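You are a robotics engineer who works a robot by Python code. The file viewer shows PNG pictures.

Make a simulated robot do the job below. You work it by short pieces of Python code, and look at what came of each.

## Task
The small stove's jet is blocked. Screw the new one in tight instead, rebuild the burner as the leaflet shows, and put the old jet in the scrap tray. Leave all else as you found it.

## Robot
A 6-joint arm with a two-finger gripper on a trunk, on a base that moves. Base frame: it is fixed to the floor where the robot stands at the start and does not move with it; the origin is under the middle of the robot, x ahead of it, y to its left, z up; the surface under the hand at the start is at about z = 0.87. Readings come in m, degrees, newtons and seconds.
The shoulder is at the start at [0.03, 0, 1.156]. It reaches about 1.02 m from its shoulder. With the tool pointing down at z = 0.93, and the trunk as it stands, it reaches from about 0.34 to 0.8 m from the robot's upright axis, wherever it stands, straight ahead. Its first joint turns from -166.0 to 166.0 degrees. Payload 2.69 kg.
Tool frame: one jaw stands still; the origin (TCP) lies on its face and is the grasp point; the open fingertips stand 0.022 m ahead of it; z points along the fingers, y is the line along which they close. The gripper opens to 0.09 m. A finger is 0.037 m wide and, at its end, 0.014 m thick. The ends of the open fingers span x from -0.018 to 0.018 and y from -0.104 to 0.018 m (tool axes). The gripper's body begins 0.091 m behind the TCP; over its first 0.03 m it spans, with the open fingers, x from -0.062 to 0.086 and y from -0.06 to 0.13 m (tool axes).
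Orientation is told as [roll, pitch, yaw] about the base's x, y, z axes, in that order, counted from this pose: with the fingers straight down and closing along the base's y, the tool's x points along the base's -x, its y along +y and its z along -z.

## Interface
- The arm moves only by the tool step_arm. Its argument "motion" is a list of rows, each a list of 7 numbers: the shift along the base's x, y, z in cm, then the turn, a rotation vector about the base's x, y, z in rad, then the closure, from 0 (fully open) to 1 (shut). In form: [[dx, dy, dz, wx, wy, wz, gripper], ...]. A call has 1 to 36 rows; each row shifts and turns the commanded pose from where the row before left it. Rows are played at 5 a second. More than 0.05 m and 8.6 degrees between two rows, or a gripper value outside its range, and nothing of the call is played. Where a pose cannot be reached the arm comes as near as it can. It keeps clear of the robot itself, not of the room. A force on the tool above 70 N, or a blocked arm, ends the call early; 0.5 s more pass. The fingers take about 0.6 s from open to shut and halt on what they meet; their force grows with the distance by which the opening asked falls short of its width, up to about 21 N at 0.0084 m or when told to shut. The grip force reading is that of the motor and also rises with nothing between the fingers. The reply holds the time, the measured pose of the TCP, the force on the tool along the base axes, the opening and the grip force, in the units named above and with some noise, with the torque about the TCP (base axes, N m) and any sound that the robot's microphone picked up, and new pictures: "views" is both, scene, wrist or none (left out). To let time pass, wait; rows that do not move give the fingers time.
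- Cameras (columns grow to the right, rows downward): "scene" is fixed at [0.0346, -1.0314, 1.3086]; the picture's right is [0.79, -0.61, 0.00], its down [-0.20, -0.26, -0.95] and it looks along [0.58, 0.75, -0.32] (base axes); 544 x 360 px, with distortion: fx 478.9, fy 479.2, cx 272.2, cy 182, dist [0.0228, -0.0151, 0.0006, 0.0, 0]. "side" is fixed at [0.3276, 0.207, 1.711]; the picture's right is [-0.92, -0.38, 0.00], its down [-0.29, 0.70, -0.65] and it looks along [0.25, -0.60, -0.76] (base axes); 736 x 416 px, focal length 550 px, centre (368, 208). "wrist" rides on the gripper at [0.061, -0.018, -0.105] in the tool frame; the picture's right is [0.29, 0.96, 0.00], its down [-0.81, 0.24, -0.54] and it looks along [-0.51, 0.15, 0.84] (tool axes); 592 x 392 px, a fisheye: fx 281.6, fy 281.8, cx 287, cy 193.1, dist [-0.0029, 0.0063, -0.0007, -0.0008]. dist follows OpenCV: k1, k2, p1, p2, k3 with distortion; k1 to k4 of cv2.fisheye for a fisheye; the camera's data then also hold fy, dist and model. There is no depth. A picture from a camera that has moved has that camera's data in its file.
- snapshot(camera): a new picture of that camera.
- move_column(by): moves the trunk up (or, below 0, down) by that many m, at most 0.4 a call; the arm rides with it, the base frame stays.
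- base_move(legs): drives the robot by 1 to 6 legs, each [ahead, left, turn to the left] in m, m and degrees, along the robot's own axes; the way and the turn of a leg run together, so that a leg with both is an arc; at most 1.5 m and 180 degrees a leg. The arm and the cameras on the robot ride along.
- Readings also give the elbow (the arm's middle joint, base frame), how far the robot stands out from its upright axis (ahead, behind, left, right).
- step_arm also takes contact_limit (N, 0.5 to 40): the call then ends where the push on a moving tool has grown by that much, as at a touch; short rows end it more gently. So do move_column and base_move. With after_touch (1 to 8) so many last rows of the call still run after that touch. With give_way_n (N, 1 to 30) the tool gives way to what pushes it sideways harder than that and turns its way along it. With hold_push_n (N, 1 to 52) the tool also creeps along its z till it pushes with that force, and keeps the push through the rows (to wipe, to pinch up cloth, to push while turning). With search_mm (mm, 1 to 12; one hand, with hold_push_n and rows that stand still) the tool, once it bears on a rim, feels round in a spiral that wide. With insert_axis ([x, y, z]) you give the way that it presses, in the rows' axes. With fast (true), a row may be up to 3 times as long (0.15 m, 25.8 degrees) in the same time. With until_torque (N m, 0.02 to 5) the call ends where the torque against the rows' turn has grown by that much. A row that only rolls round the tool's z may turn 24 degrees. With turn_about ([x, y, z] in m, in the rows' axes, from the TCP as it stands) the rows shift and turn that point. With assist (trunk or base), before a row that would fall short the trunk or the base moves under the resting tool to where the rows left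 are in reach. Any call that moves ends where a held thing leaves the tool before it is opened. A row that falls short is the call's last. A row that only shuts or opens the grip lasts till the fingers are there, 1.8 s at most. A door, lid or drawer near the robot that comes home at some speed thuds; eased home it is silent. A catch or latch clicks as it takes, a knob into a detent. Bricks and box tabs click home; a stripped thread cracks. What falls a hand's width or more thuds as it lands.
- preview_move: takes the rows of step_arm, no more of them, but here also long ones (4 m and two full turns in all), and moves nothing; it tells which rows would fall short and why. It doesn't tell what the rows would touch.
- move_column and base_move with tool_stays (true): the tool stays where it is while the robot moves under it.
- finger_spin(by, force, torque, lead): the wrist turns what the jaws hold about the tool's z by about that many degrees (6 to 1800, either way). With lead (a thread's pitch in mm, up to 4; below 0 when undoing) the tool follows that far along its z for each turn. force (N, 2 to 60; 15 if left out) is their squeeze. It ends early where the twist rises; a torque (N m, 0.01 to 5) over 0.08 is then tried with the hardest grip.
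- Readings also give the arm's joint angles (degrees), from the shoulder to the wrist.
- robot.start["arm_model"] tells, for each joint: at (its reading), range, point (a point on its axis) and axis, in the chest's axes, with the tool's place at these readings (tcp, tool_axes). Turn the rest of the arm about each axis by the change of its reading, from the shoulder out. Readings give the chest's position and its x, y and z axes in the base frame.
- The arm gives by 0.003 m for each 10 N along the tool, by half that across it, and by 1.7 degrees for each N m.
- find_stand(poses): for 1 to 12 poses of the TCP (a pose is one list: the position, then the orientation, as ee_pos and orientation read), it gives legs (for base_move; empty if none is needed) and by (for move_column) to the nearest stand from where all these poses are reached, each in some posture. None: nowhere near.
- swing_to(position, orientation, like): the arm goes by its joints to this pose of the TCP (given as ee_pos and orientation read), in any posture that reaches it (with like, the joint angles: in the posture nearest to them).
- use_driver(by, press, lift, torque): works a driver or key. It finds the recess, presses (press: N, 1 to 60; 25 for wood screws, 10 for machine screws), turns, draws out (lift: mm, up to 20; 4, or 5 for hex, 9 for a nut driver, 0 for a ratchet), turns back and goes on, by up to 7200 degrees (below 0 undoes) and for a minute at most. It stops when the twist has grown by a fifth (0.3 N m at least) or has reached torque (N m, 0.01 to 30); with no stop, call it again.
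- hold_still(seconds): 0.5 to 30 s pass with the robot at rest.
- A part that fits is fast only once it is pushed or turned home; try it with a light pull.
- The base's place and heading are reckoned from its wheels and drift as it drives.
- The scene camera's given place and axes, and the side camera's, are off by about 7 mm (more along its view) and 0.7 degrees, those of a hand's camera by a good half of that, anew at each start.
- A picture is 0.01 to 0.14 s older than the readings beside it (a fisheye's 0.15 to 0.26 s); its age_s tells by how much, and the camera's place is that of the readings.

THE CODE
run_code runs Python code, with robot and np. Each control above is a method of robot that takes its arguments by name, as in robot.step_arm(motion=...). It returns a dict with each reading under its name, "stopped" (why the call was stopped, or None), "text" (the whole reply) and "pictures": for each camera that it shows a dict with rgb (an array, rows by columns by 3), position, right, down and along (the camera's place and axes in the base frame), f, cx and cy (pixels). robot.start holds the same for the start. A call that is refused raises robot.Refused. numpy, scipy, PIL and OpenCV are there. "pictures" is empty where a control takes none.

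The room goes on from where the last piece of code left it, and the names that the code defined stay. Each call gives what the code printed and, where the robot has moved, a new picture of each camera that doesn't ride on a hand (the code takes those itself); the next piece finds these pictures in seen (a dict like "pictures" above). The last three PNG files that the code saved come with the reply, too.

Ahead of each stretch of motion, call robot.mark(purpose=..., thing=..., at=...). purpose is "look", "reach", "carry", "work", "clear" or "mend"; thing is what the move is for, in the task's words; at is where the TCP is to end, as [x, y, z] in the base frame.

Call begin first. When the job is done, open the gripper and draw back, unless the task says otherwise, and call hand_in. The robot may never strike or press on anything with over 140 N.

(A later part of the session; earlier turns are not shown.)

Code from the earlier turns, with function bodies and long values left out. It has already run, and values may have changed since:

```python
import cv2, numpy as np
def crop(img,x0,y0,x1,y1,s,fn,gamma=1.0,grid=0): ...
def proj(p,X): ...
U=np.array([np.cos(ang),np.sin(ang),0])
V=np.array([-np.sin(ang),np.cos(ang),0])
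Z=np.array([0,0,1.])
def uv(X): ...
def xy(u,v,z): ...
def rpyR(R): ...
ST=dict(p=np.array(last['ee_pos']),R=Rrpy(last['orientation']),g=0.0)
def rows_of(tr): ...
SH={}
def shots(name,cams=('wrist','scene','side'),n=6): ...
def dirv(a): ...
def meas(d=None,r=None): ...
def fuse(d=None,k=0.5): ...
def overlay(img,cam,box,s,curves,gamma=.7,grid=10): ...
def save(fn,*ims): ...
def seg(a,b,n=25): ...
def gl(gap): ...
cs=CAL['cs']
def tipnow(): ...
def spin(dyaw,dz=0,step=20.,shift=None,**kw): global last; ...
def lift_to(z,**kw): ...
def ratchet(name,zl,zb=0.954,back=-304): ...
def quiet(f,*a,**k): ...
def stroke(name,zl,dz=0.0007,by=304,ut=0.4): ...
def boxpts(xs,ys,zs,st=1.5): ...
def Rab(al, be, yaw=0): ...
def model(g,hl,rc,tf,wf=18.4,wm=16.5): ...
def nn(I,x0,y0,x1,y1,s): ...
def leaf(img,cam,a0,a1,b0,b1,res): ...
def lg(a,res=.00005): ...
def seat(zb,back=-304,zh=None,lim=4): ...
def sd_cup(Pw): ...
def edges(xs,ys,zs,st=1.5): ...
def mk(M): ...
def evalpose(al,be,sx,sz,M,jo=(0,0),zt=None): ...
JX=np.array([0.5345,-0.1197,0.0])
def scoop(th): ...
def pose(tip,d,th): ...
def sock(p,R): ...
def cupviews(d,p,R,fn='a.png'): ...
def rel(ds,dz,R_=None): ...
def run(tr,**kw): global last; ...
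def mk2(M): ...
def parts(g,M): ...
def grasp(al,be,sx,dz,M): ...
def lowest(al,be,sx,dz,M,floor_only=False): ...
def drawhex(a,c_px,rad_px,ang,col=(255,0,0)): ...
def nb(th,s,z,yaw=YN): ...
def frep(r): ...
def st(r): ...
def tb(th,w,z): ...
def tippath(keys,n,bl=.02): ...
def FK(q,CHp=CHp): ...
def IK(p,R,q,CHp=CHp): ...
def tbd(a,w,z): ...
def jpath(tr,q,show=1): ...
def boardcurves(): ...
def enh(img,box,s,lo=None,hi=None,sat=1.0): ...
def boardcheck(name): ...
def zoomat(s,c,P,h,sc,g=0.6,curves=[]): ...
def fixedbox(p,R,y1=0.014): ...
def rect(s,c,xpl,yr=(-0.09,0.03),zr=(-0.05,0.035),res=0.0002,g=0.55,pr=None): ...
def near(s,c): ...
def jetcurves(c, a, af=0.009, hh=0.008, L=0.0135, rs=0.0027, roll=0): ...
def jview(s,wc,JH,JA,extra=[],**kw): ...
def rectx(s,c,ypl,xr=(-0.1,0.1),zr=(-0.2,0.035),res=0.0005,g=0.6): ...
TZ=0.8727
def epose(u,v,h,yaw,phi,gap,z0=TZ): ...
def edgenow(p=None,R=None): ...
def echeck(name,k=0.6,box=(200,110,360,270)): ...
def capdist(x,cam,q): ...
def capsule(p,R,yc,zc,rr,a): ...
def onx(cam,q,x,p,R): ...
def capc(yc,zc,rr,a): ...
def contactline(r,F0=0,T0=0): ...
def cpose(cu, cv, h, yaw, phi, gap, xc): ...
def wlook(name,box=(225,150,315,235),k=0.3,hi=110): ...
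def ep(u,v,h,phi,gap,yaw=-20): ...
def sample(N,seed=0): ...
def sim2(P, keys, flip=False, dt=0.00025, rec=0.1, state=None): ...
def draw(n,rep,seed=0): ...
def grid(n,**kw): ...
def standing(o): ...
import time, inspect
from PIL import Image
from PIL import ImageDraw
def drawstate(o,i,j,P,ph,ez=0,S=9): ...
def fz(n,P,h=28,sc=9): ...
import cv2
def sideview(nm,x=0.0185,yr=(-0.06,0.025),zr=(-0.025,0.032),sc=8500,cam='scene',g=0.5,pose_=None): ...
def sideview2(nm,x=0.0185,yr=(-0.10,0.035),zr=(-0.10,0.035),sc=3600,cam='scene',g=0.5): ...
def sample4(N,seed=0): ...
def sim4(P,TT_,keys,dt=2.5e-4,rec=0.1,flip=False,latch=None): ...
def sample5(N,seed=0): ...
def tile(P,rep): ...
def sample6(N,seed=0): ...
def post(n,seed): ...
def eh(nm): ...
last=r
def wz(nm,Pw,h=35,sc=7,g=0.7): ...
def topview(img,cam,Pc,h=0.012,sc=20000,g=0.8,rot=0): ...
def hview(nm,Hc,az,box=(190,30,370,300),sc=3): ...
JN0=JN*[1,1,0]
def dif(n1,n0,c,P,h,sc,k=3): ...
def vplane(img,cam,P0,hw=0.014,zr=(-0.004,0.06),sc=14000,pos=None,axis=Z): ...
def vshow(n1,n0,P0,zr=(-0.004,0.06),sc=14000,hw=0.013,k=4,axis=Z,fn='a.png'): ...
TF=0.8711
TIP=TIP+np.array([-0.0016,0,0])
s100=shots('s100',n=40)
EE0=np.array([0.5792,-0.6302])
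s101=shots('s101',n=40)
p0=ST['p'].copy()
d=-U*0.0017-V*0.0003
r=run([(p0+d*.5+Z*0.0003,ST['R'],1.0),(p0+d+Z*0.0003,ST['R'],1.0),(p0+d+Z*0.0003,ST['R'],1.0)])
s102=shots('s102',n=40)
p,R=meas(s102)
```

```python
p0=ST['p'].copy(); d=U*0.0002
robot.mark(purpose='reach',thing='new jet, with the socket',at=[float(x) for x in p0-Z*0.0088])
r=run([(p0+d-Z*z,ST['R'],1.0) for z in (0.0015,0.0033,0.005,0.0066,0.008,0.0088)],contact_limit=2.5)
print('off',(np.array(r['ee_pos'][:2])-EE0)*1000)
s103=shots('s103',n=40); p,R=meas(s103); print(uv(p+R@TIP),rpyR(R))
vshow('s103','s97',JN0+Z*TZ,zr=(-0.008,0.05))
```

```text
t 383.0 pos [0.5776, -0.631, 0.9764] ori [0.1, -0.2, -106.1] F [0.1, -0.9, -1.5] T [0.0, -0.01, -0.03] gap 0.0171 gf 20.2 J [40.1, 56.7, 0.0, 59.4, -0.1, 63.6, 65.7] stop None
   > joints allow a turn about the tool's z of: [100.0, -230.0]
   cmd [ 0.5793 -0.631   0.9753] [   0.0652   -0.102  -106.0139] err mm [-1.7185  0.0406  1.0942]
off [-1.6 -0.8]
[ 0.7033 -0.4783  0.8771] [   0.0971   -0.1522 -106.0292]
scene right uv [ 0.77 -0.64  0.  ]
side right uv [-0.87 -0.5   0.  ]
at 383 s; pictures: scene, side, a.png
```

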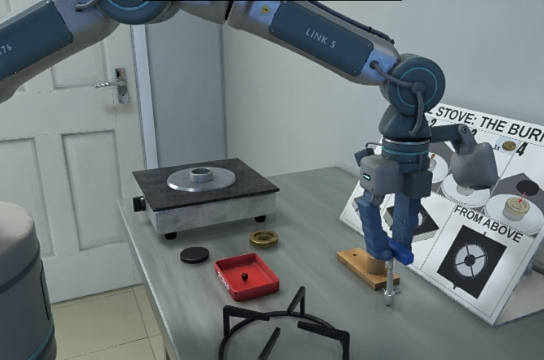

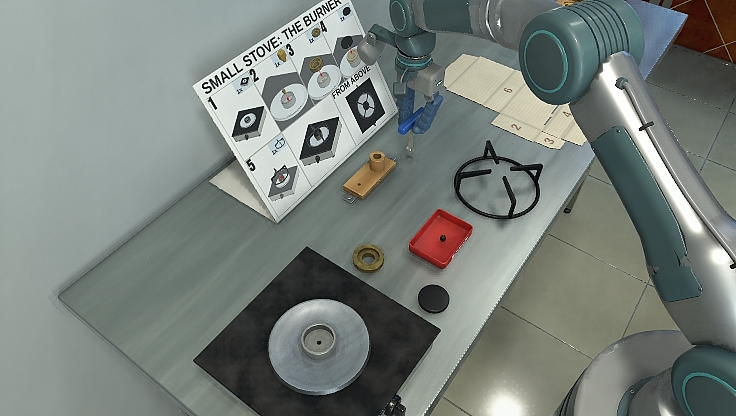

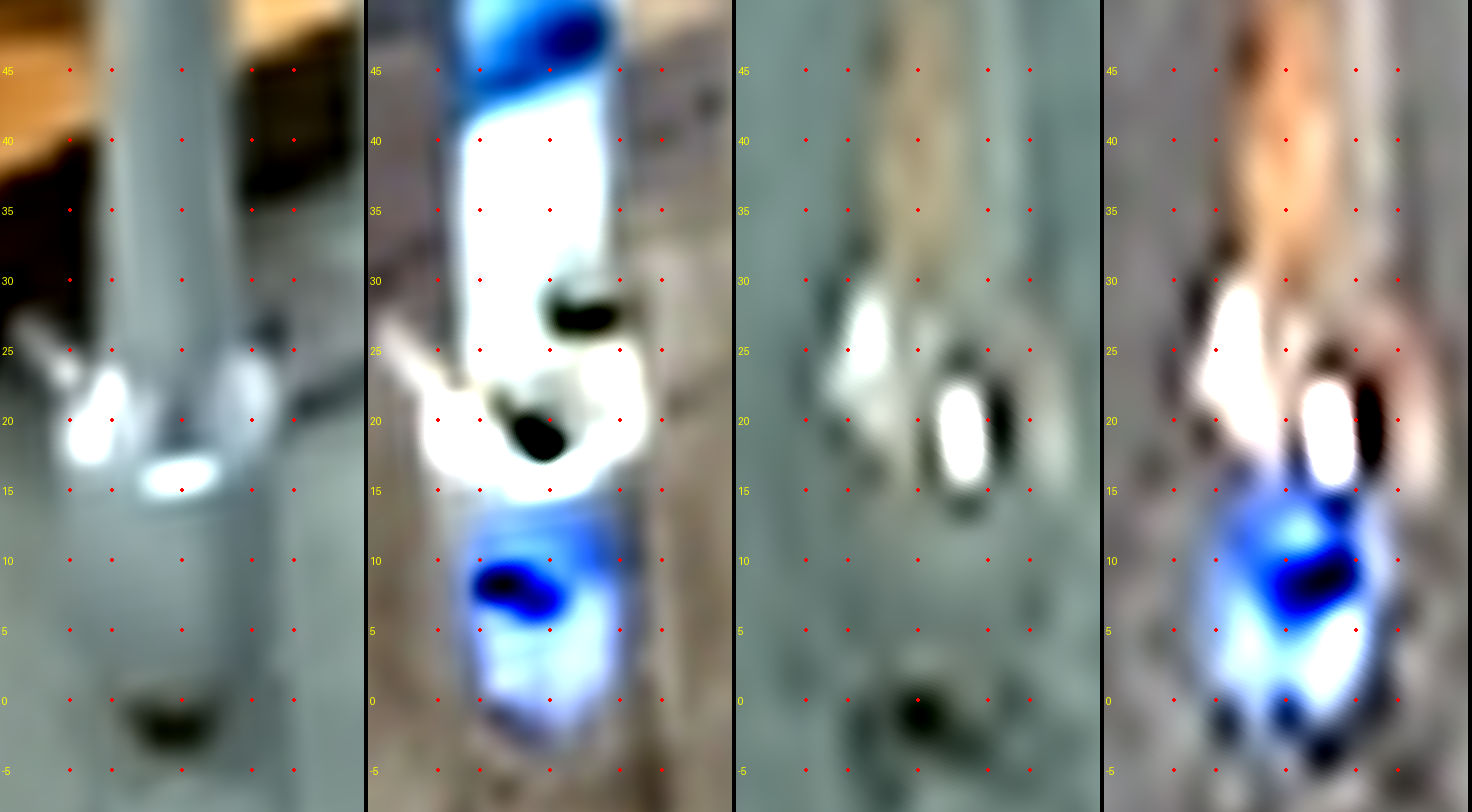

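```python
fuse(s103,0.3)
q0=IK(ST['p'],ST['R'],np.array(last['joint angles']) if len(inspect.signature(IK).parameters)>2 else None)
print(q0)
```

```text
   meas [ 0.5784 -0.6315  0.9761] [   0.0971   -0.1522 -106.0292] diff mm [-0.9211 -0.4165  0.7659]
(array([ 40.1396, 101.9621, -34.5269,  -0.0296, 112.3749,  65.5601,  65.7   ]), np.float64(3.280004645667134e-05))
at 383 s; pictures: none, as the robot has not moved
```

```python
CHp=np.array([0.003,-0.167,1.1554])
def jp(tr,q,show=1):
    Q=[]
    for i,(p,R,g) in enumerate(tr):
        q,e=IK(p,R,q,CHp); Q.append(q); t=p+R@TIP
        if show and i%show==0: print(i,np.round(q,0),'e%.1f'%e,'tip uv',np.round(uv(t),4),'tilt %.1f d %.1f'%(np.degrees(np.arccos(-R[2,2])),np.degrees(np.arctan2(R[1,2],R[0,2]))))
    return np.array(Q)
qn=np.array(last['joint angles'])[[0,1,3,4,5,6]]; print(qn,IK(ST['p'],ST['R'],qn,CHp))
t0=tipnow(); vv=-0.478
def ramp(s,w,u0=0.8058,z0=0.8750,v=vv): return xy(u0+s*.5-w*.866,v,z0+s*.866+w*.5)
k1=[(t0,-16,0),(xy(0.74,vv,TF+0.0062),-14,20),(xy(0.775,vv,TF+0.0065),-13.7,33),(xy(0.795,vv,TF+0.0066),-13.7,35)]
Q1=jp(tippath(k1,10),qn,3)
k2=[k1[-1],(ramp(0.02,0.006),-13.7,45),(ramp(0.06,0.006),-13.7,62),(ramp(0.10,0.006),-13.7,77),(ramp(0.135,0.0065),-13.7,89),(ramp(0.14,0.015),-13.7,95)]
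Q2=jp(tippath(k2,14),Q1[-1],1)
k3=[k2[-1],(xy(0.83,-0.44,1.03),-5,96),(xy(0.72,-0.26,1.06),30,96),(xy(0.60,-0.07,1.05),62,95),(JX+dirv(74.2)*0.012+Z*1.022,74.2,93)]
Q3=jp(tippath(k3,20),Q2[-1],2)
```

```text
[40.1 56.7 59.4 -0.1 63.6 65.7] (array([40.0252, 57.4944, 58.1123, -0.0323, 64.2035, 65.6981]), np.float64(9.168649321768104e-07))
0 [40. 57. 60.  1. 62. 65.] e0.0 tip uv [ 0.7064 -0.4779  0.8766] tilt 1.4 d -15.9
3 [42. 50. 75. 10. 43. 56.] e0.0 tip uv [ 0.7299 -0.478   0.8771] tilt 14.4 d -14.6
6 [44. 47. 85. 33. 27. 32.] e0.0 tip uv [ 0.7625 -0.478   0.8775] tilt 28.3 d -13.8
9 [44. 49. 85. 51. 22. 15.] e0.0 tip uv [ 0.795  -0.478   0.8777] tilt 35.0 d -13.7
0 [45. 49. 86. 56. 22. 10.] e0.0 tip uv [ 0.7974 -0.478   0.8804] tilt 36.5 d -13.7
1 [45. 48. 89. 72. 21. -6.] e0.0 tip uv [ 0.8036 -0.478   0.8874] tilt 40.5 d -13.7
2 [ 46.  48.  92.  90.  23. -24.] e0.0 tip uv [ 0.8106 -0.478   0.8964] tilt 45.4 d -13.7
3 [ 47.  48.  94. 105.  26. -39.] e0.0 tip uv [ 0.8169 -0.478   0.9061] tilt 50.3 d -13.7
4 [ 47.  48.  96. 116.  31. -50.] e0.0 tip uv [ 0.8226 -0.478   0.9162] tilt 55.2 d -13.7
5 [ 48.  49.  98. 124.  36. -58.] e0.0 tip uv [ 0.8285 -0.478   0.9264] tilt 60.2 d -13.7
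6 [ 48.  50.  99. 129.  42. -64.] e0.0 tip uv [ 0.8348 -0.478   0.9372] tilt 65.1 d -13.7
7 [ 49.  51.  99. 133.  48. -67.] e0.0 tip uv [ 0.8413 -0.478   0.9485] tilt 70.0 d -13.7
8 [ 49.  53.  99. 136.  53. -70.] e0.0 tip uv [ 0.8479 -0.478   0.96  ] tilt 74.9 d -13.7
9 [ 49.  55.  99. 138.  59. -72.] e0.0 tip uv [ 0.8547 -0.478   0.972 ] tilt 79.9 d -13.7
10 [ 49.  57.  97. 140.  64. -74.] e0.0 tip uv [ 0.8615 -0.478   0.9843] tilt 84.8 d -13.7
11 [ 49.  59.  96. 142.  70. -75.] e0.0 tip uv [ 0.8647 -0.478   0.9949] tilt 89.7 d -13.7
12 [ 49.  61.  95. 143.  75. -76.] e0.0 tip uv [ 0.864  -0.478   1.0017] tilt 93.6 d -13.7
13 [ 49.  62.  95. 144.  76. -77.] e0.0 tip uv [ 0.8628 -0.478   1.0037] tilt 95.0 d -13.7
0 [ 49.  61.  96. 142.  77. -76.] e0.0 tip uv [ 0.8575 -0.4719  1.008 ] tilt 95.2 d -12.3
2 [ 52.  58. 100. 131.  81. -74.] e0.0 tip uv [ 0.8255 -0.4321  1.0306] tilt 96.0 d -3.5
4 [ 53.  56. 103. 119.  86. -71.] e0.0 tip uv [ 0.7904 -0.3752  1.0408] tilt 96.0 d 7.6
6 [ 54.  55. 104. 108.  90. -70.] e0.0 tip uv [ 0.7554 -0.3179  1.0504] tilt 96.0 d 18.7
8 [ 53.  54. 104.  99.  93. -68.] e0.0 tip uv [ 0.7203 -0.2606  1.0589] tilt 96.0 d 29.8
10 [ 51.  53. 106.  91.  96. -69.] e0.0 tip uv [ 0.6842 -0.2033  1.057 ] tilt 95.7 d 39.5
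12 [ 48.  53. 107.  85.  98. -70.] e0.0 tip uv [ 0.648 -0.146  1.054] tilt 95.4 d 49.2
14 [ 44.  53. 108.  80.  99. -71.] e0.0 tip uv [ 0.6118 -0.0887  1.051 ] tilt 95.1 d 58.8
16 [ 38.  53. 109.  76.  99. -73.] e0.0 tip uv [ 0.5784 -0.0316  1.0383] tilt 94.2 d 67.1
18 [ 33.  54. 110.  75.  98. -75.] e0.0 tip uv [0.552  0.0153 1.0241] tilt 93.2 d 73.3
at 383 s; pictures: none, as the robot has not moved
```

```python
TIP=np.array([-0.0019,-0.0087,0.099]); t0=tipnow(); print(uv(t0))
k1=[(t0,-16,0),(xy(0.735,vv,TF+0.0058),-14,18),(xy(0.768,vv,TF+0.0063),-13.7,31),(xy(0.790,vv,TF+0.0065),-13.7,35)]
tr=tippath(k1,16,bl=.012); pv=robot.preview_move(motion=rows_of(tr))['text']; print(pv); assert 'every row is in reach' in pv
robot.mark(purpose='carry',thing='new jet in the socket: slide it to the slope of the leaflet',at=[float(x) for x in tr[-1][0]])
r=run(tr,contact_limit=4)
s104=shots('s104',n=30); p,R=meas(s104); t=p+R@TIP; print(uv(t),rpyR(R))
def sock(p,R):
    t=np.linspace(0,2*np.pi,24); c=np.stack([.0078*np.cos(t),.0078*np.sin(t),0*t],1)
    return [(TIP+c)@R.T+p,(TIP+c-[0,0,.016])@R.T+p,seg(TIP,TIP-[0,0,.08])@R.T+p]
def rview(n1,n0,fn='a.png',h=16):
    p,R=meas(SH[n1]); t=p+R@TIP
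    save(fn,zoomat(n1,'scene',t,h,352//h,0.9,sock(p,R)),dif(n1,n0,'scene',t,h,352//h))
    save('b.png',zoomat(n1,'side',t,12,29,0.9,sock(p,R)),dif(n1,n0,'side',t,12,29))
rview('s104','s103')
save('c.png',crop(s104['wrist']['rgb'],200,20,360,160,6,None,.9,10))
```

```text
[ 0.7034 -0.4778  0.8765]
every row is in reach
t 386.8 pos [0.6058, -0.6369, 0.9631] ori [34.9, 0.0, -103.7] F [-0.9, -0.5, -1.1] T [0.0, -0.04, 0.03] gap 0.0171 gf 21.1 J [44.6, 48.2, 0.0, 86.9, 52.9, 22.0, 12.9] stop None
   > joints allow a turn about the tool's z of: [160.0, -190.0]
   cmd [ 0.6065 -0.6379  0.9637] [  35.     0.  -103.7] err mm [-0.7205  0.9959 -0.5862]
[ 0.7898 -0.4779  0.8772] [  35.0269   -0.0764 -103.607 ]
at 387 s; pictures: scene, side, a.png, b.png, c.png
```

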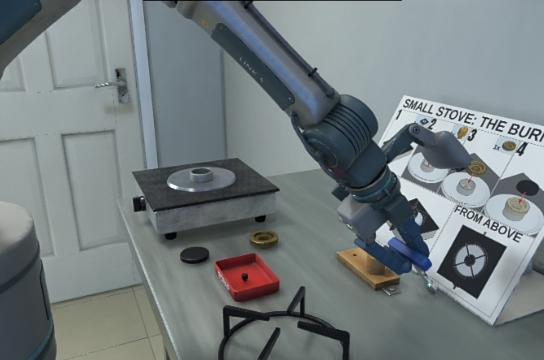

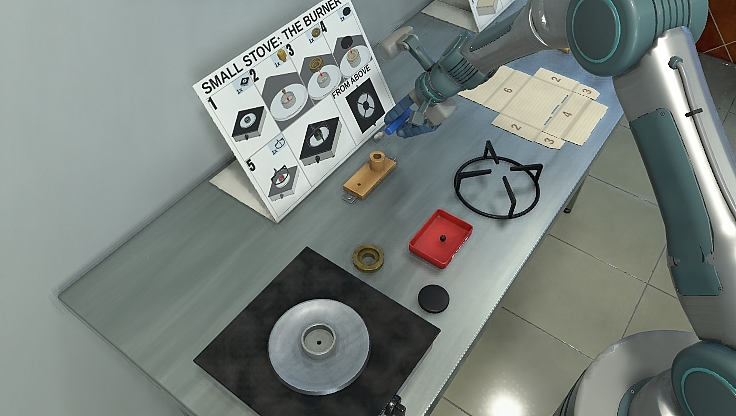

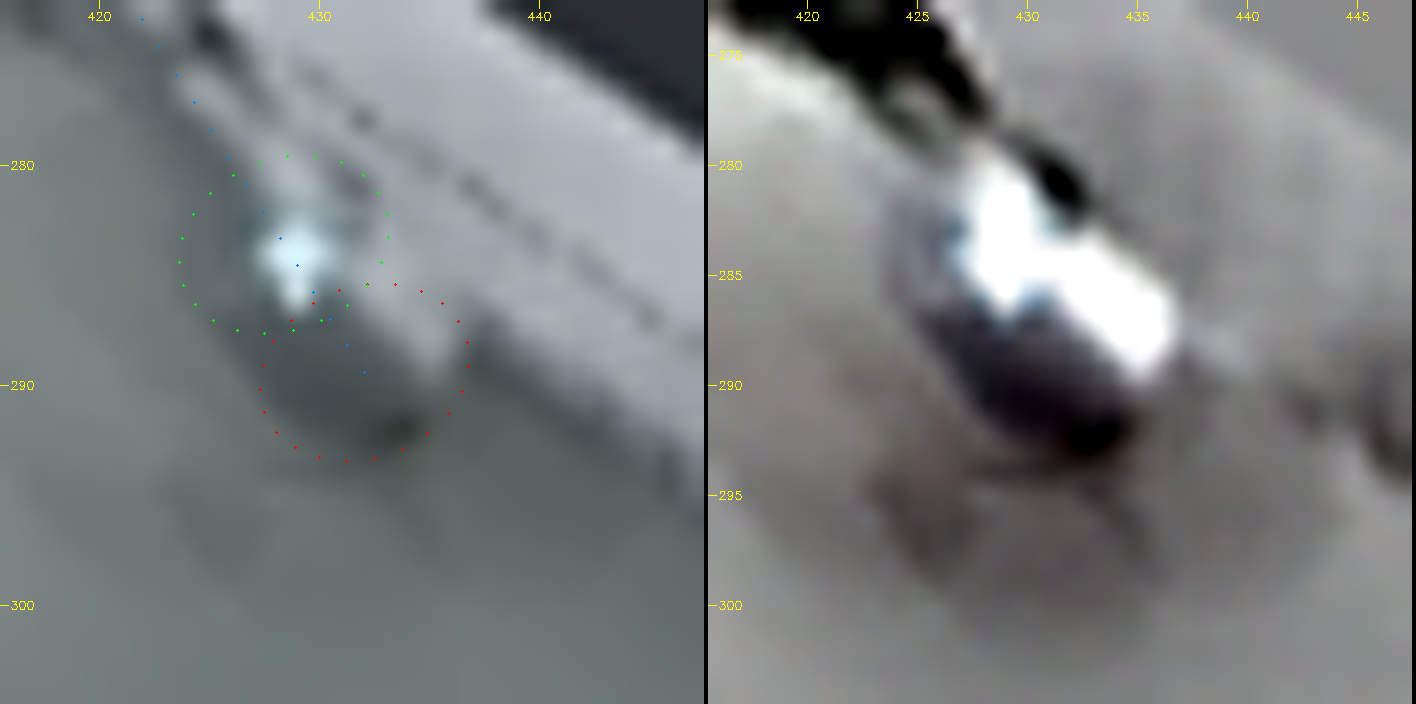

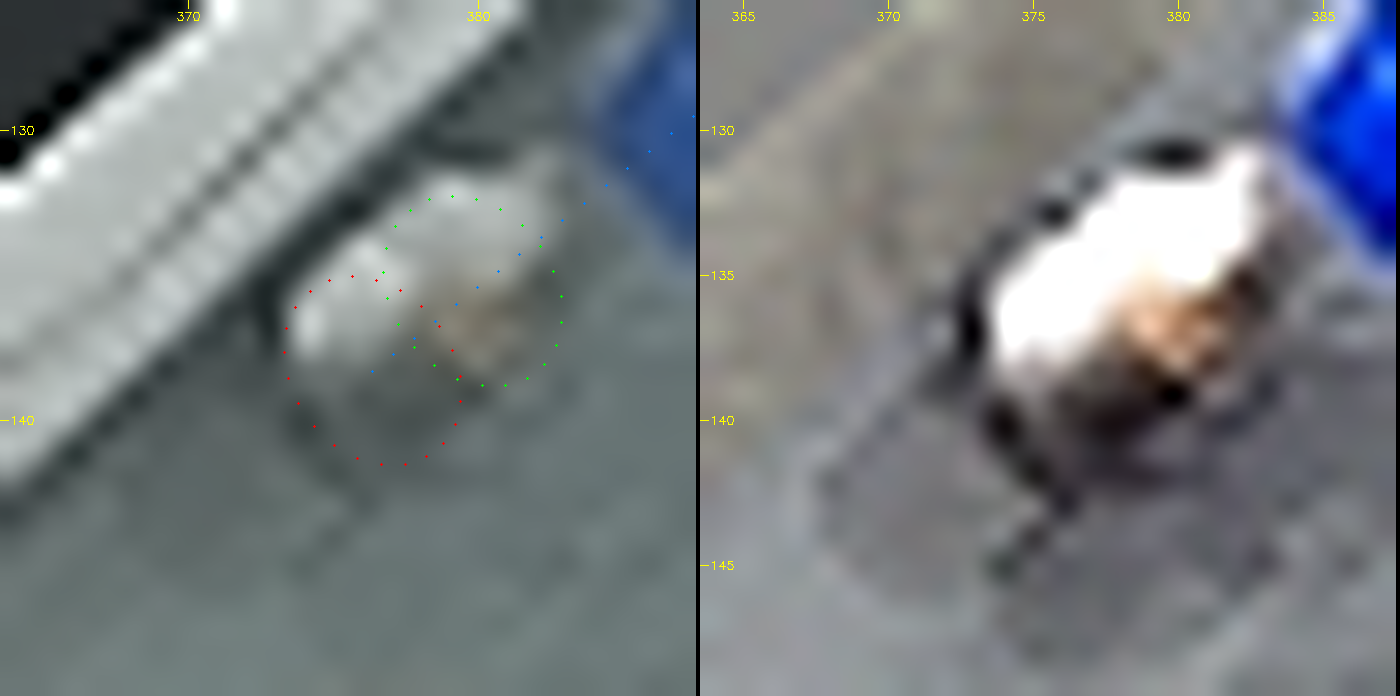

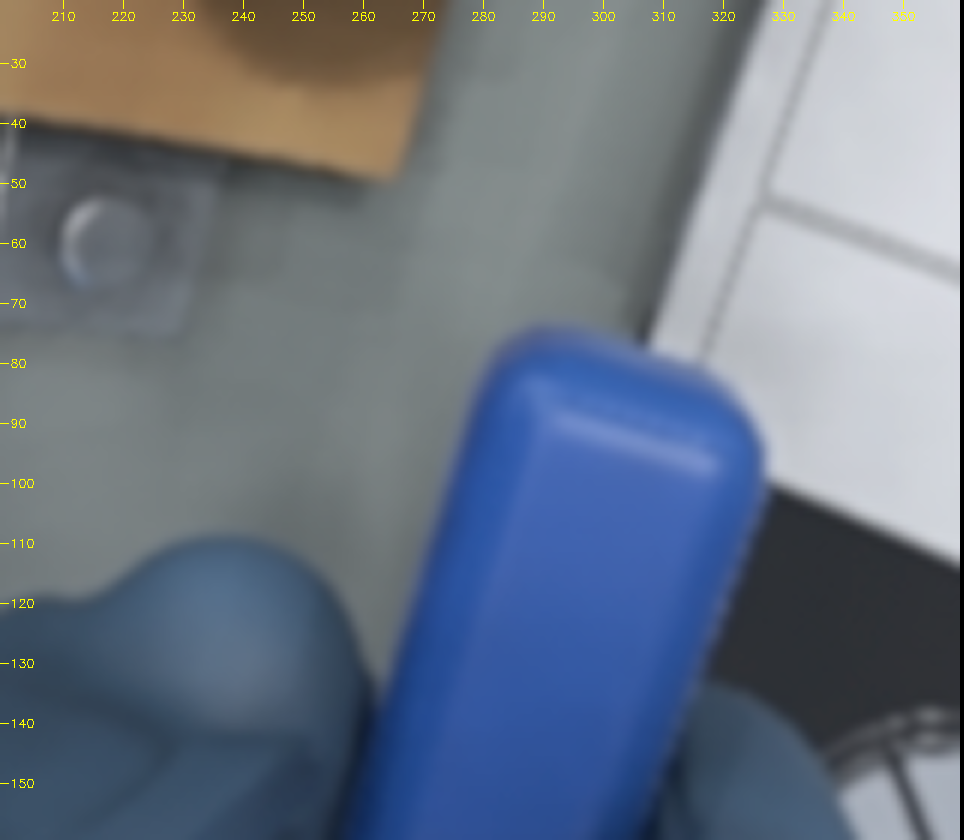

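```python
fuse(s104,0.3); p0=ST['p'].copy(); R_=ST['R'].copy(); print(uv(tipnow()))
tr=[(p0+U*x,R_,1.0) for x in (0.002,0.004,0.0057,0.0069,0.0079,0.0089,0.0099,0.0109,0.0119,0.0129,0.0139)]
r=run(tr,contact_limit=2)
s105=shots('s105',n=30); p,R=meas(s105); t=p+R@TIP; print(uv(t),rpyR(R),uv(tipnow()))
rview('s105','s103')
```

```text
meas [ 0.6064 -0.6377  0.9632] [  35.0269   -0.0764 -103.607 ] diff mm [-0.169   0.2264 -0.4442]
[ 0.7899 -0.478   0.8775]
t 389.6 pos [0.6184, -0.6389, 0.9614] ori [35.1, -0.2, -103.6] F [-0.7, -0.6, -0.7] T [-0.01, 0.08, 0.02] gap 0.0171 gf 21.1 J [43.8, 49.4, 0.0, 84.2, 49.5, 22.5, 17.0] stop None
   > joints allow a turn about the tool's z of: [150.0, -190.0]
   cmd [ 0.62   -0.6411  0.9636] [  35.0081   -0.0229 -103.6721] err mm [-1.5744  2.22   -2.1529]
[ 0.8025 -0.4767  0.8765] [  35.0374   -0.1428 -103.5817] [ 0.8038 -0.478   0.8775]
at 390 s; pictures: scene, side, a.png, b.png
```

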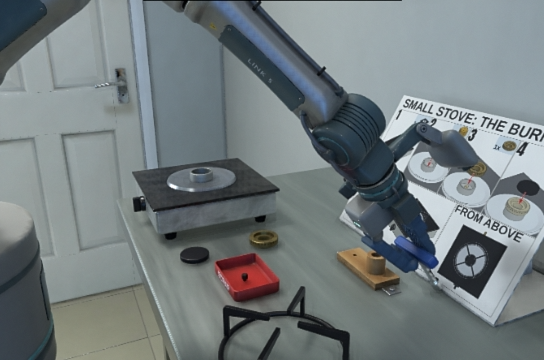

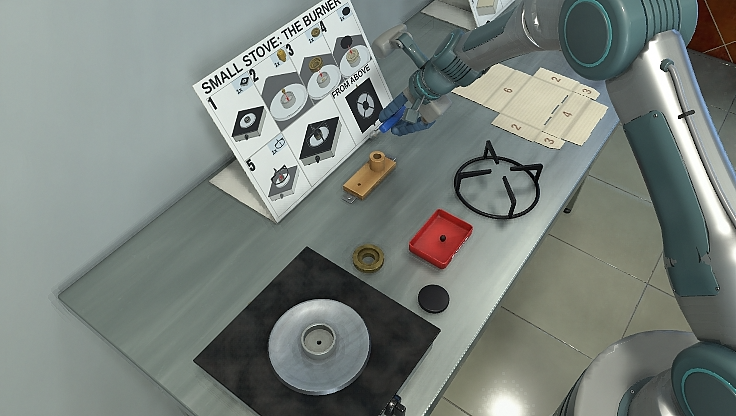

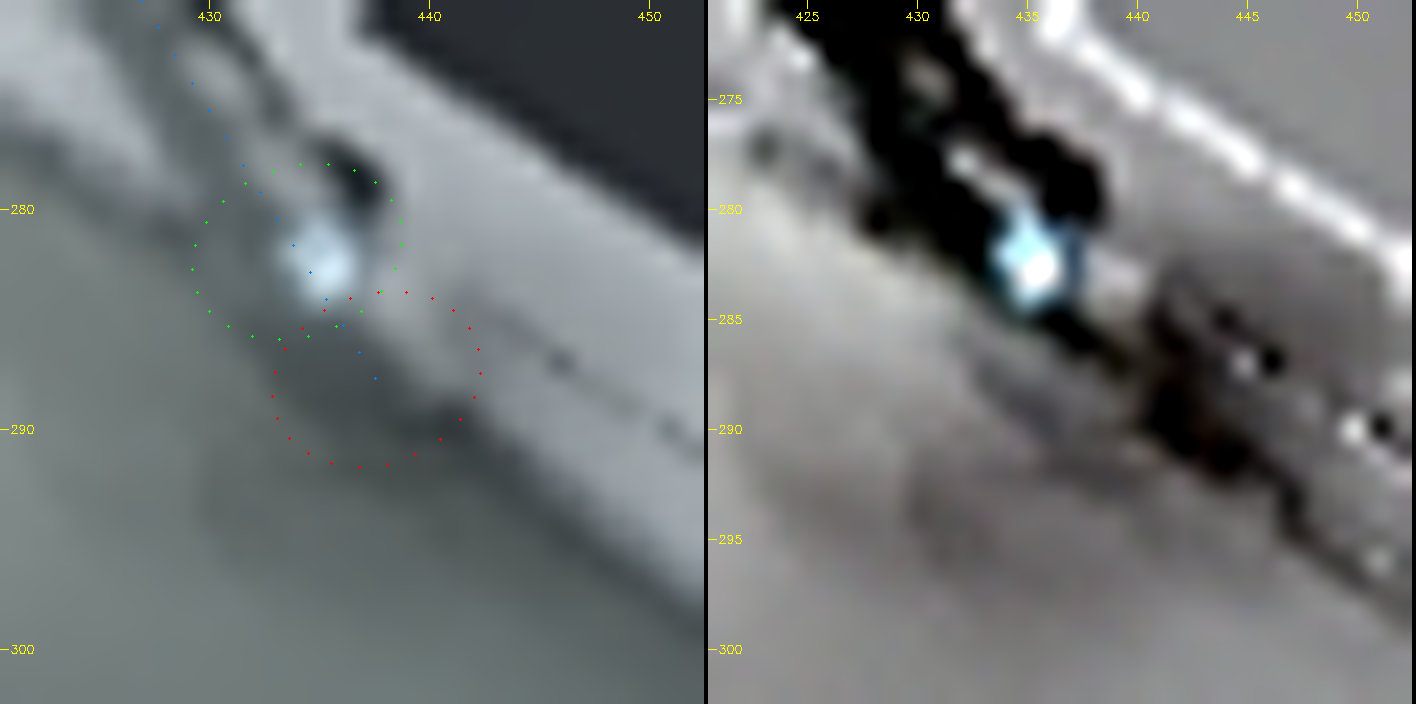

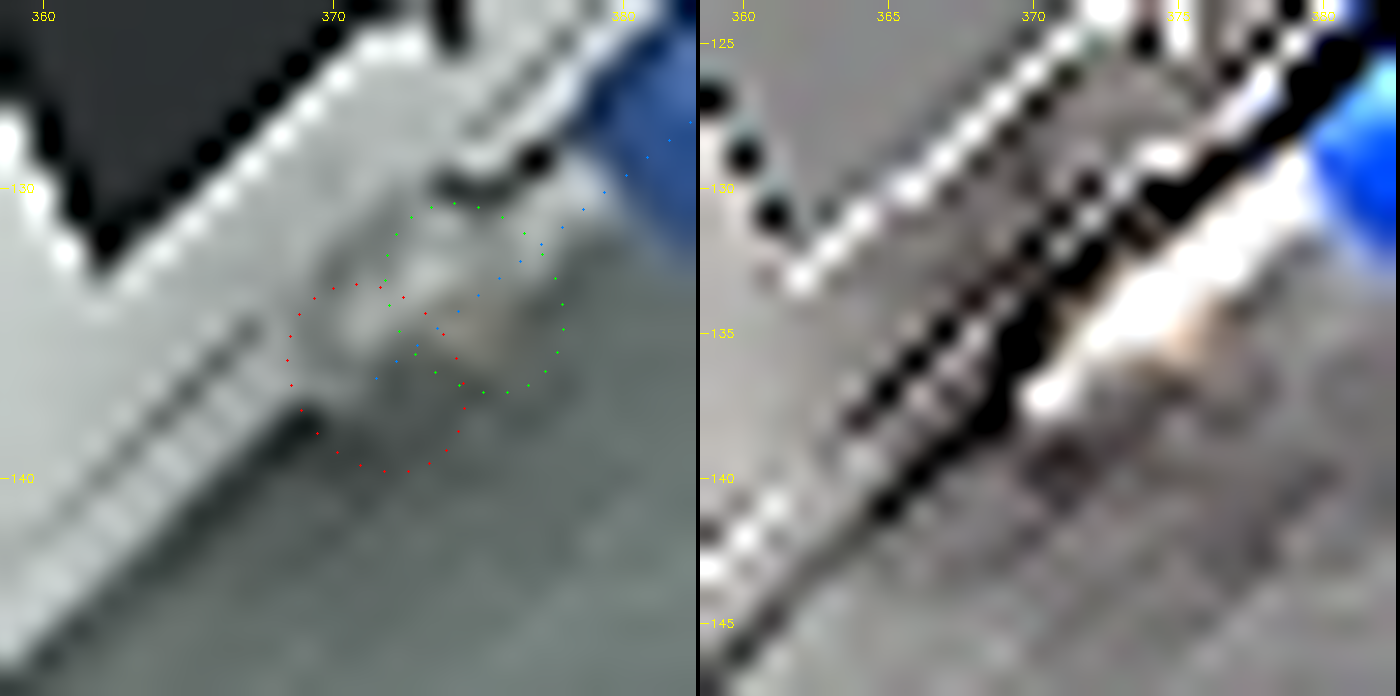

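```python
from scipy.optimize import minimize
def leafpts(v0,v1,s0,s1,n=70):
    A,B=np.meshgrid(np.linspace(v0,v1,n),np.linspace(s0,s1,n)); return A,B
def samp(img,cam,Pw):
    q=proj(cam,Pw.reshape(-1,3)).astype(np.float32).reshape(*Pw.shape[:2],2); g=img.astype(np.float32).mean(2); return cv2.remap(cv2.GaussianBlur(g,(0,0),0.7),q[...,0],q[...,1],cv2.INTER_CUBIC)
def plane(A,B,du=0,dv=0,sl=30.,u0=0.8058,z0=0.8760):
    return (u0+du+B*np.sin(np.radians(sl)))[...,None]*U+(A+dv)[...,None]*V+(z0+B*np.cos(np.radians(sl)))[...,None]*Z
def ncc(a,b): a=a-a.mean(); b=b-b.mean(); return (a*b).sum()/np.sqrt((a*a).sum()*(b*b).sum())
def lshift(n1,n0='s34',regs=((-0.575,-0.50,0.015,0.06),(-0.27,-0.175,0.02,0.28))):
    for reg in regs:
        A,B=leafpts(*reg); out=[]
        for c in ('scene','side'):
            ref=samp(SH[n0][c]['rgb'],cs[c],plane(A,B)); ds=np.arange(-3,14,.1)/1000
            sc=[ncc(ref,samp(SH[n1][c]['rgb'],cs[c],plane(A,B,d))) for d in ds]; out.append((c,round(ds[np.argmax(sc)]*1000,1),round(max(sc),3)))
        print(n1,reg,out)
lshift('s104'); lshift('s105')
for reg in ((-0.575,-0.44,0.015,0.13),(-0.575,-0.44,0.15,0.28),(-0.43,-0.30,0.015,0.13),(-0.43,-0.30,0.15,0.28)):
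    A,B=leafpts(*reg,n=110)
    f=lambda x: -ncc(samp(SH['s34']['scene']['rgb'],cs['scene'],plane(A,B,x[0]/1000)),samp(SH['s34']['side']['rgb'],cs['side'],plane(A,B,x[0]/1000)+Z*x[1]/1000*.866+U*x[1]/2000))
    o=minimize(f,[0.5,0.5],method='Nelder-Mead',options=dict(initial_simplex=[[0,0],[1.5,0],[0,1.5]])); print(reg,o.x.round(2),round(-o.fun,3))
print(last['text'][:300])
```

```text
s104 (-0.575, -0.5, 0.015, 0.06) [('scene', np.float64(0.0), np.float32(0.994)), ('side', np.float64(0.4), np.float32(0.986))]
s104 (-0.27, -0.175, 0.02, 0.28) [('scene', np.float64(0.2), np.float32(0.284)), ('side', np.float64(0.0), np.float32(0.996))]
s105 (-0.575, -0.5, 0.015, 0.06) [('scene', np.float64(1.2), np.float32(0.996)), ('side', np.float64(1.5), np.float32(0.823))]
s105 (-0.27, -0.175, 0.02, 0.28) [('scene', np.float64(1.7), np.float32(0.243)), ('side', np.float64(0.3), np.float32(0.996))]
(-0.575, -0.44, 0.015, 0.13) [-1.64  0.86] 0.996
(-0.575, -0.44, 0.15, 0.28) [-2.18  1.02] 0.44
(-0.43, -0.3, 0.015, 0.13) [-1.53  0.57] 0.996
(-0.43, -0.3, 0.15, 0.28) [-1.67  0.45] 0.991
t: 389.6
ee_pos: [0.6184, -0.6389, 0.9614]
orientation: [35.1, -0.2, -103.6]
wrist_force: [-0.7, -0.6, -0.7]
wrist_torque: [-0.01, 0.08, 0.02]
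finger_gap: 0.0171
finger_force: 21.1
joint angles: [43.8, 49.4, 0.0, 84.2, 49.5, 22.5, 17.0]
elbow: [0.2691, -0.3965, 1.3882]
joints allow a turn about the
at 390 s; pictures: none, as the robot has not moved
```

```python
avg=np.mean([SH[n]['scene']['rgb'].astype(float) for n in ('s98','s99','s100','s101','s102','s103')],0).astype(np.uint8)
def rectplane(img,cam,P0,e1,e2,ar,br,sc,g=1.0,grid=0.005):
    a=np.arange(ar[0],ar[1],1/sc); b=np.arange(br[1],br[0],-1/sc); A,B=np.meshgrid(a,b)
    q=proj(cam,P0+A.reshape(-1,1)*e1+B.reshape(-1,1)*e2).astype(np.float32).reshape(*A.shape,2)
    im=cv2.remap(img,q[...,0],q[...,1],cv2.INTER_CUBIC).astype(float); im=np.clip((im-im.min())/(im.max()-im.min()),0,1)**g*255
    I=Image.fromarray(im.astype(np.uint8)); D=ImageDraw.Draw(I)
    for x in np.arange(np.ceil(ar[0]/grid),ar[1]/grid)*grid:
        for y in np.arange(np.ceil(br[0]/grid),br[1]/grid)*grid:
            X_,Y_=(x-ar[0])*sc,(br[1]-y)*sc; D.ellipse([X_-1.5,Y_-1.5,X_+1.5,Y_+1.5],fill='lime' if abs(x)+abs(y)<1e-6 else 'red')
    return np.array(I)
save('a.png',crop(avg,478,305,510,333,22,None,1,5),rectplane(avg,cs['scene'],xy(0.8042,-0.5863,0.8727),U,Z,(-0.015,0.03),(-0.012,0.025),16000))
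ws=np.mean([SH[n]['wrist']['rgb'].astype(float) for n in ('s91',)],0).astype(np.uint8)
avs=np.mean([SH[n]['side']['rgb'].astype(float) for n in ('s98','s99','s100','s101','s102','s103')],0).astype(np.uint8)
save('b.png',crop(avs,262,206,292,232,22,None,1,5),crop(SH['s85']['wrist']['rgb'],165,265,225,305,12,None,1,5))
```

```text
at 390 s; pictures: a.png, b.png
```

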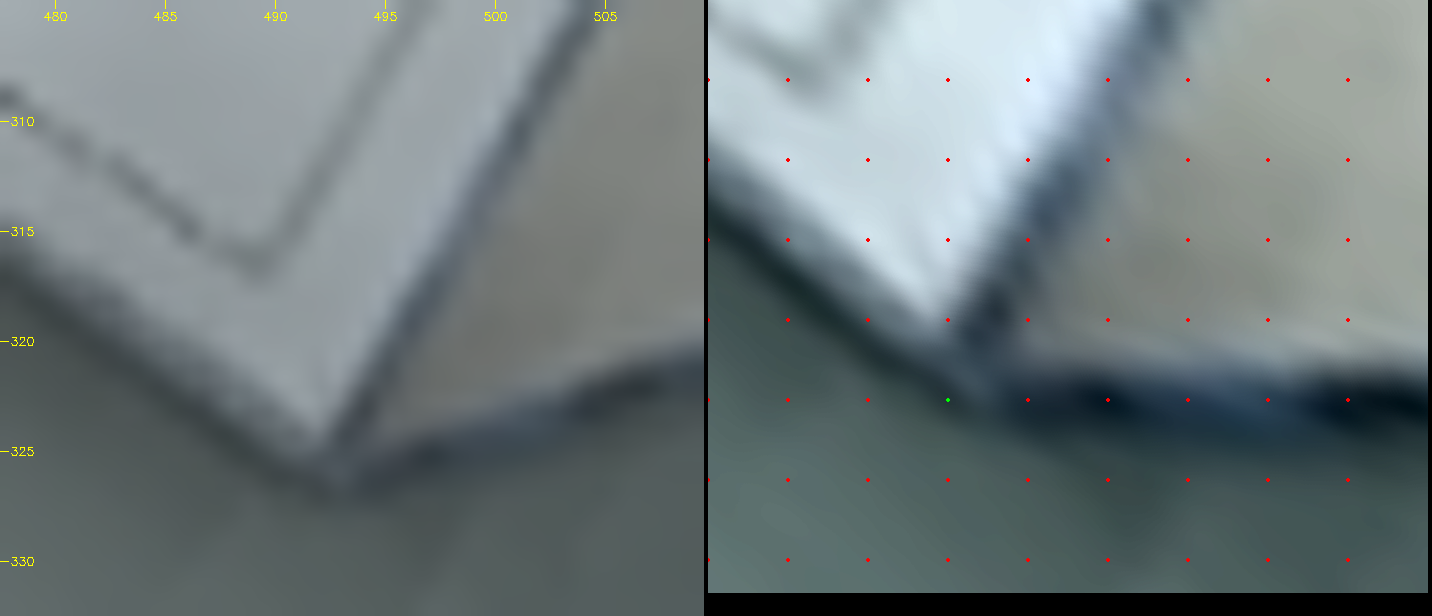

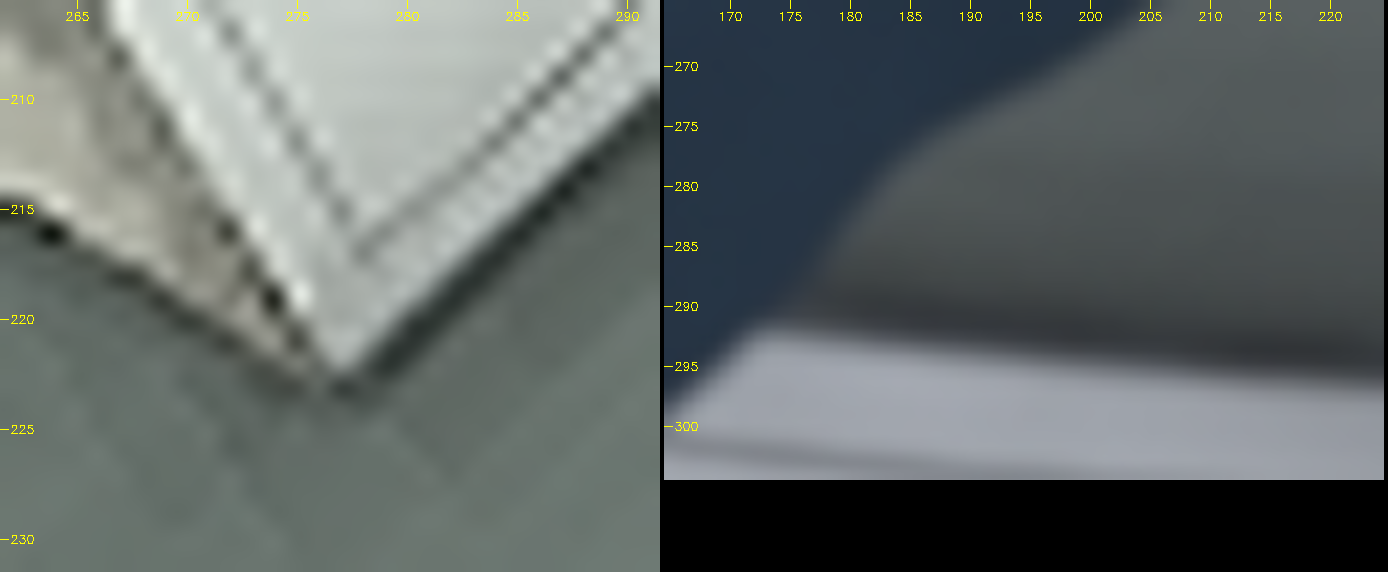

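```python
def ramp(s,w,u0=0.8090,v=vv): return xy(u0+s/1000*.5-w/1000*.866,v,TF+0.0046+s/1000*.866+w/1000*.5)
t0=tipnow()
pts=[(t0+Z*0.0005,35.2),(xy(0.8036,vv,TF+0.0078),35.8),(xy(0.8034,vv,TF+0.0089),36.8),(xy(0.8034,vv,TF+0.0100),38),(ramp(3.6,7.2),39.2),(ramp(5.8,6.8),40.6),(ramp(8.4,6.4),42.2),(ramp(11.3,6.0),44),(ramp(14.5,5.6),46),(ramp(18,5.3),48),(ramp(21.5,5.0),50),(ramp(25,4.8),52),(ramp(28,4.6),53.6),(ramp(30,4.5),54.6)]
tr=[pose(t,-13.7,th) for t,th in pts]
for t,th in pts[:6]: print(np.round(uv(t),4),th)
pv=robot.preview_move(motion=rows_of(tr))['text']; print(pv); assert 'every row is in reach' in pv
robot.mark(purpose='carry',thing='new jet: tip it level in the socket along the slope of the leaflet',at=[float(x) for x in tr[-1][0]])
r=run(tr,contact_limit=4)
s106=shots('s106',n=30); p,R=meas(s106); t=p+R@TIP; print(uv(t),rpyR(R),uv(tipnow()))
lshift('s106')
save('a.png',zoomat('s106','scene',t-Z*.012,24,15,0.9,sock(p,R)),zoomat('s106','side',t-Z*.012,20,18,0.9,sock(p,R)))
save('c.png',crop(s106['wrist']['rgb'],200,20,360,160,6,None,.9,10))
```

```text
[ 0.8038 -0.478   0.878 ] 35.2
[ 0.8036 -0.478   0.8789] 35.8
[ 0.8034 -0.478   0.88  ] 36.8
[ 0.8034 -0.478   0.8811] 38
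[ 0.8046 -0.478   0.8824] 39.2
[ 0.806  -0.478   0.8841] 40.6
every row is in reach
t 393.1 pos [0.6105, -0.6383, 0.9679] ori [54.7, 0.1, -103.8] F [-0.1, 0.5, -0.6] T [0.0, 0.04, -0.02] gap 0.0171 gf 20.9 J [47.2, 48.8, 0.0, 96.6, 117.1, 30.6, -51.9] stop None
   > joints allow a turn about the tool's z of: [220.0, -120.0]
   cmd [ 0.6105 -0.6389  0.9684] [  54.6    0.  -103.7] err mm [-0.0063  0.5675 -0.4704]
[ 0.8191 -0.4781  0.9039] [  54.6061   -0.0239 -103.8094] [ 0.8201 -0.478   0.9039]
s106 (-0.575, -0.5, 0.015, 0.06) [('scene', np.float64(8.3), np.float32(0.997)), ('side', np.float64(8.0), np.float32(0.944))]
s106 (-0.27, -0.175, 0.02, 0.28) [('scene', np.float64(2.6), np.float32(0.578)), ('side', np.float64(2.3), np.float32(0.978))]
at 393 s; pictures: scene, side, a.png, c.png
```

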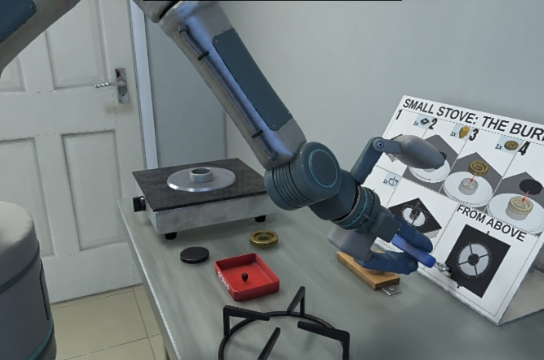

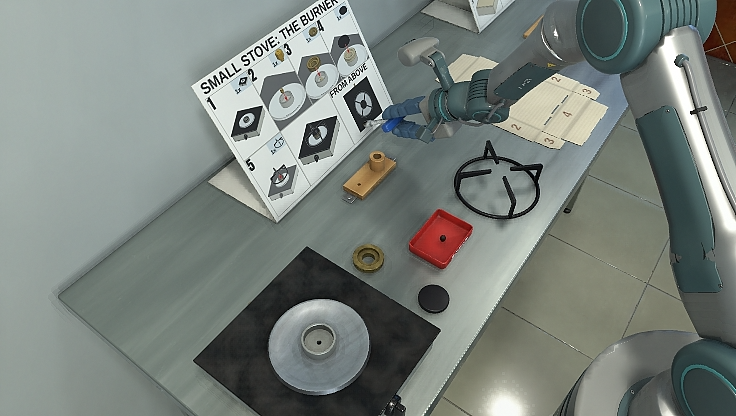

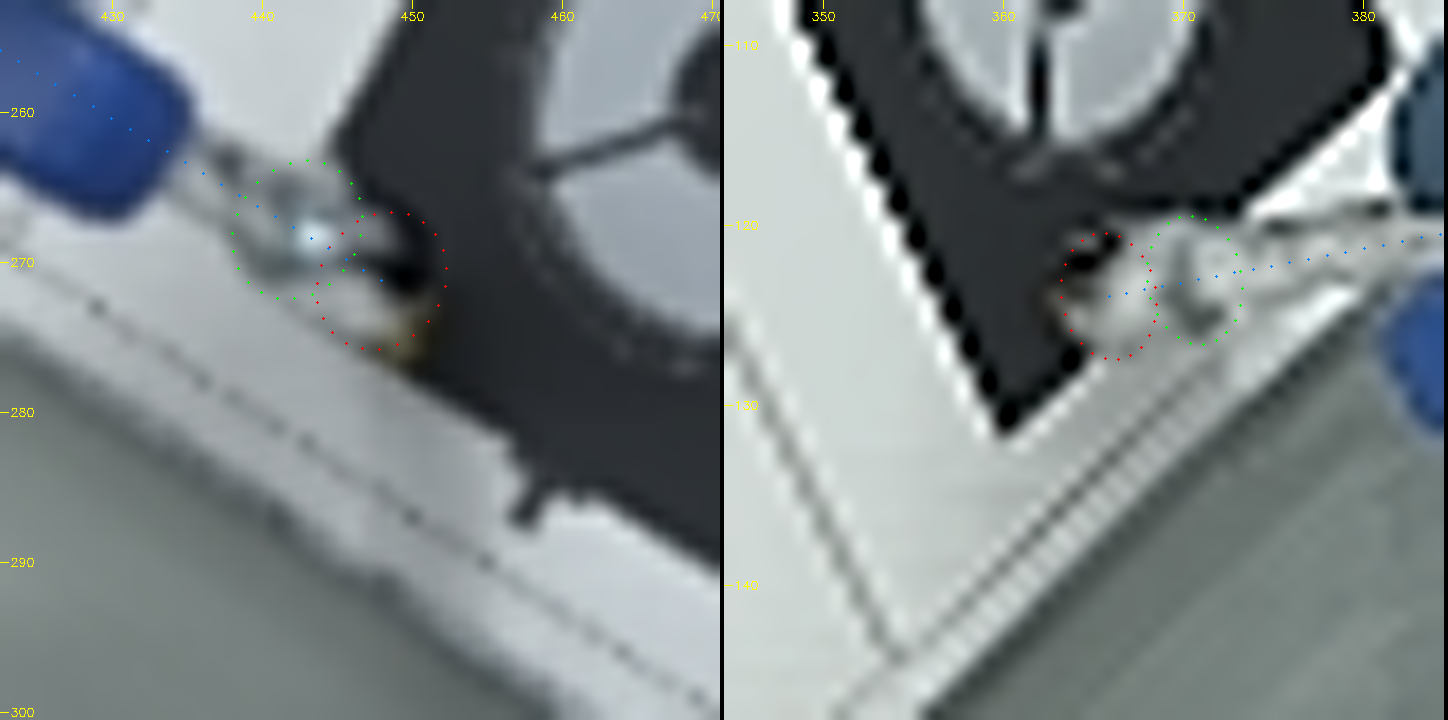

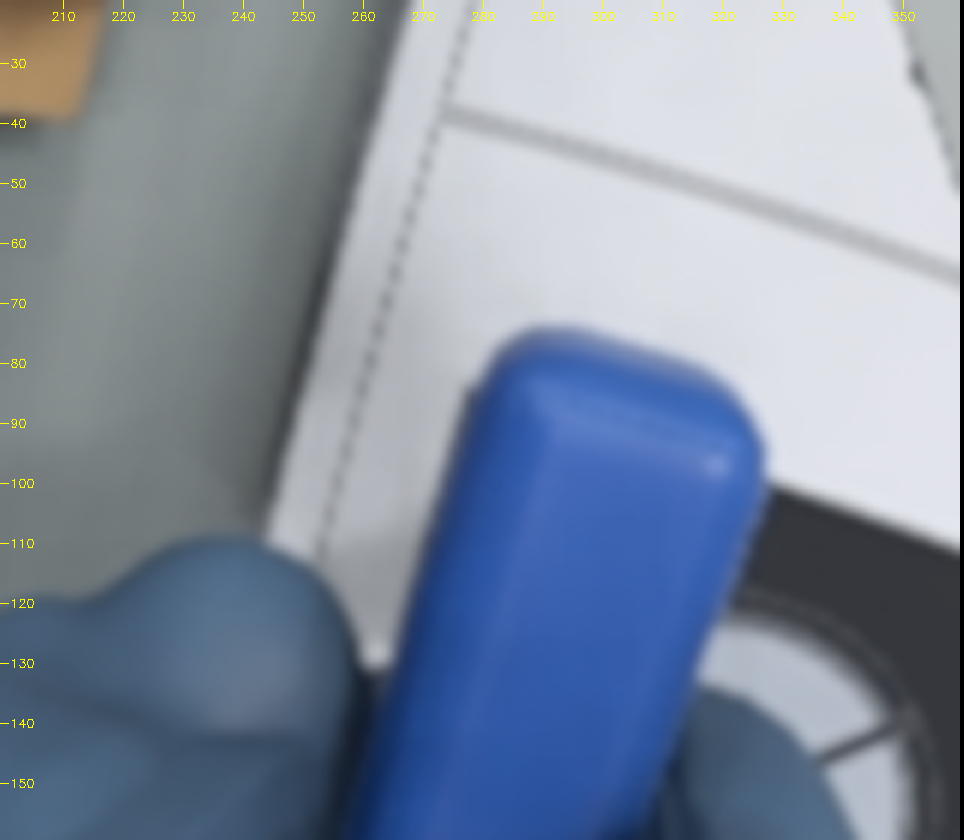

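```python
s107=shots('s107',cams=('scene','side'),n=80); s107['wrist']=s106['wrist']
p,R=meas(s106); t=p+R@TIP; a=R[:,2]; up=R[:,1]
out=[];out2=[]
for P_,dr in ((5,0),(8,0),(8,20)):
    ax=a*np.cos(np.radians(dr))-up*np.sin(np.radians(dr)); c=t+Z*0.0008-ax*(0.0133-P_/1000)
    cur=sock(p+Z*0.0008,R)[:2]+jetcurves(c,ax,hh=.0083,L=.0133,roll=30)
    out.append(overlay(s107['scene']['rgb'],cs['scene'],(436,261,457,283),23,cur,0.6,5)); out2.append(overlay(s107['side']['rgb'],cs['side'],(358,115,376,133),27,cur,0.6,5))
save('a.png',*out); save('b.png',*out2)
save('c.png',enh(s107['scene']['rgb'],(436,261,457,283),32,0,200,1.6),enh(s107['side']['rgb'],(358,115,376,133),39,0,220,1.6))
```

```text
at 393 s; pictures: a.png, b.png, c.png
```

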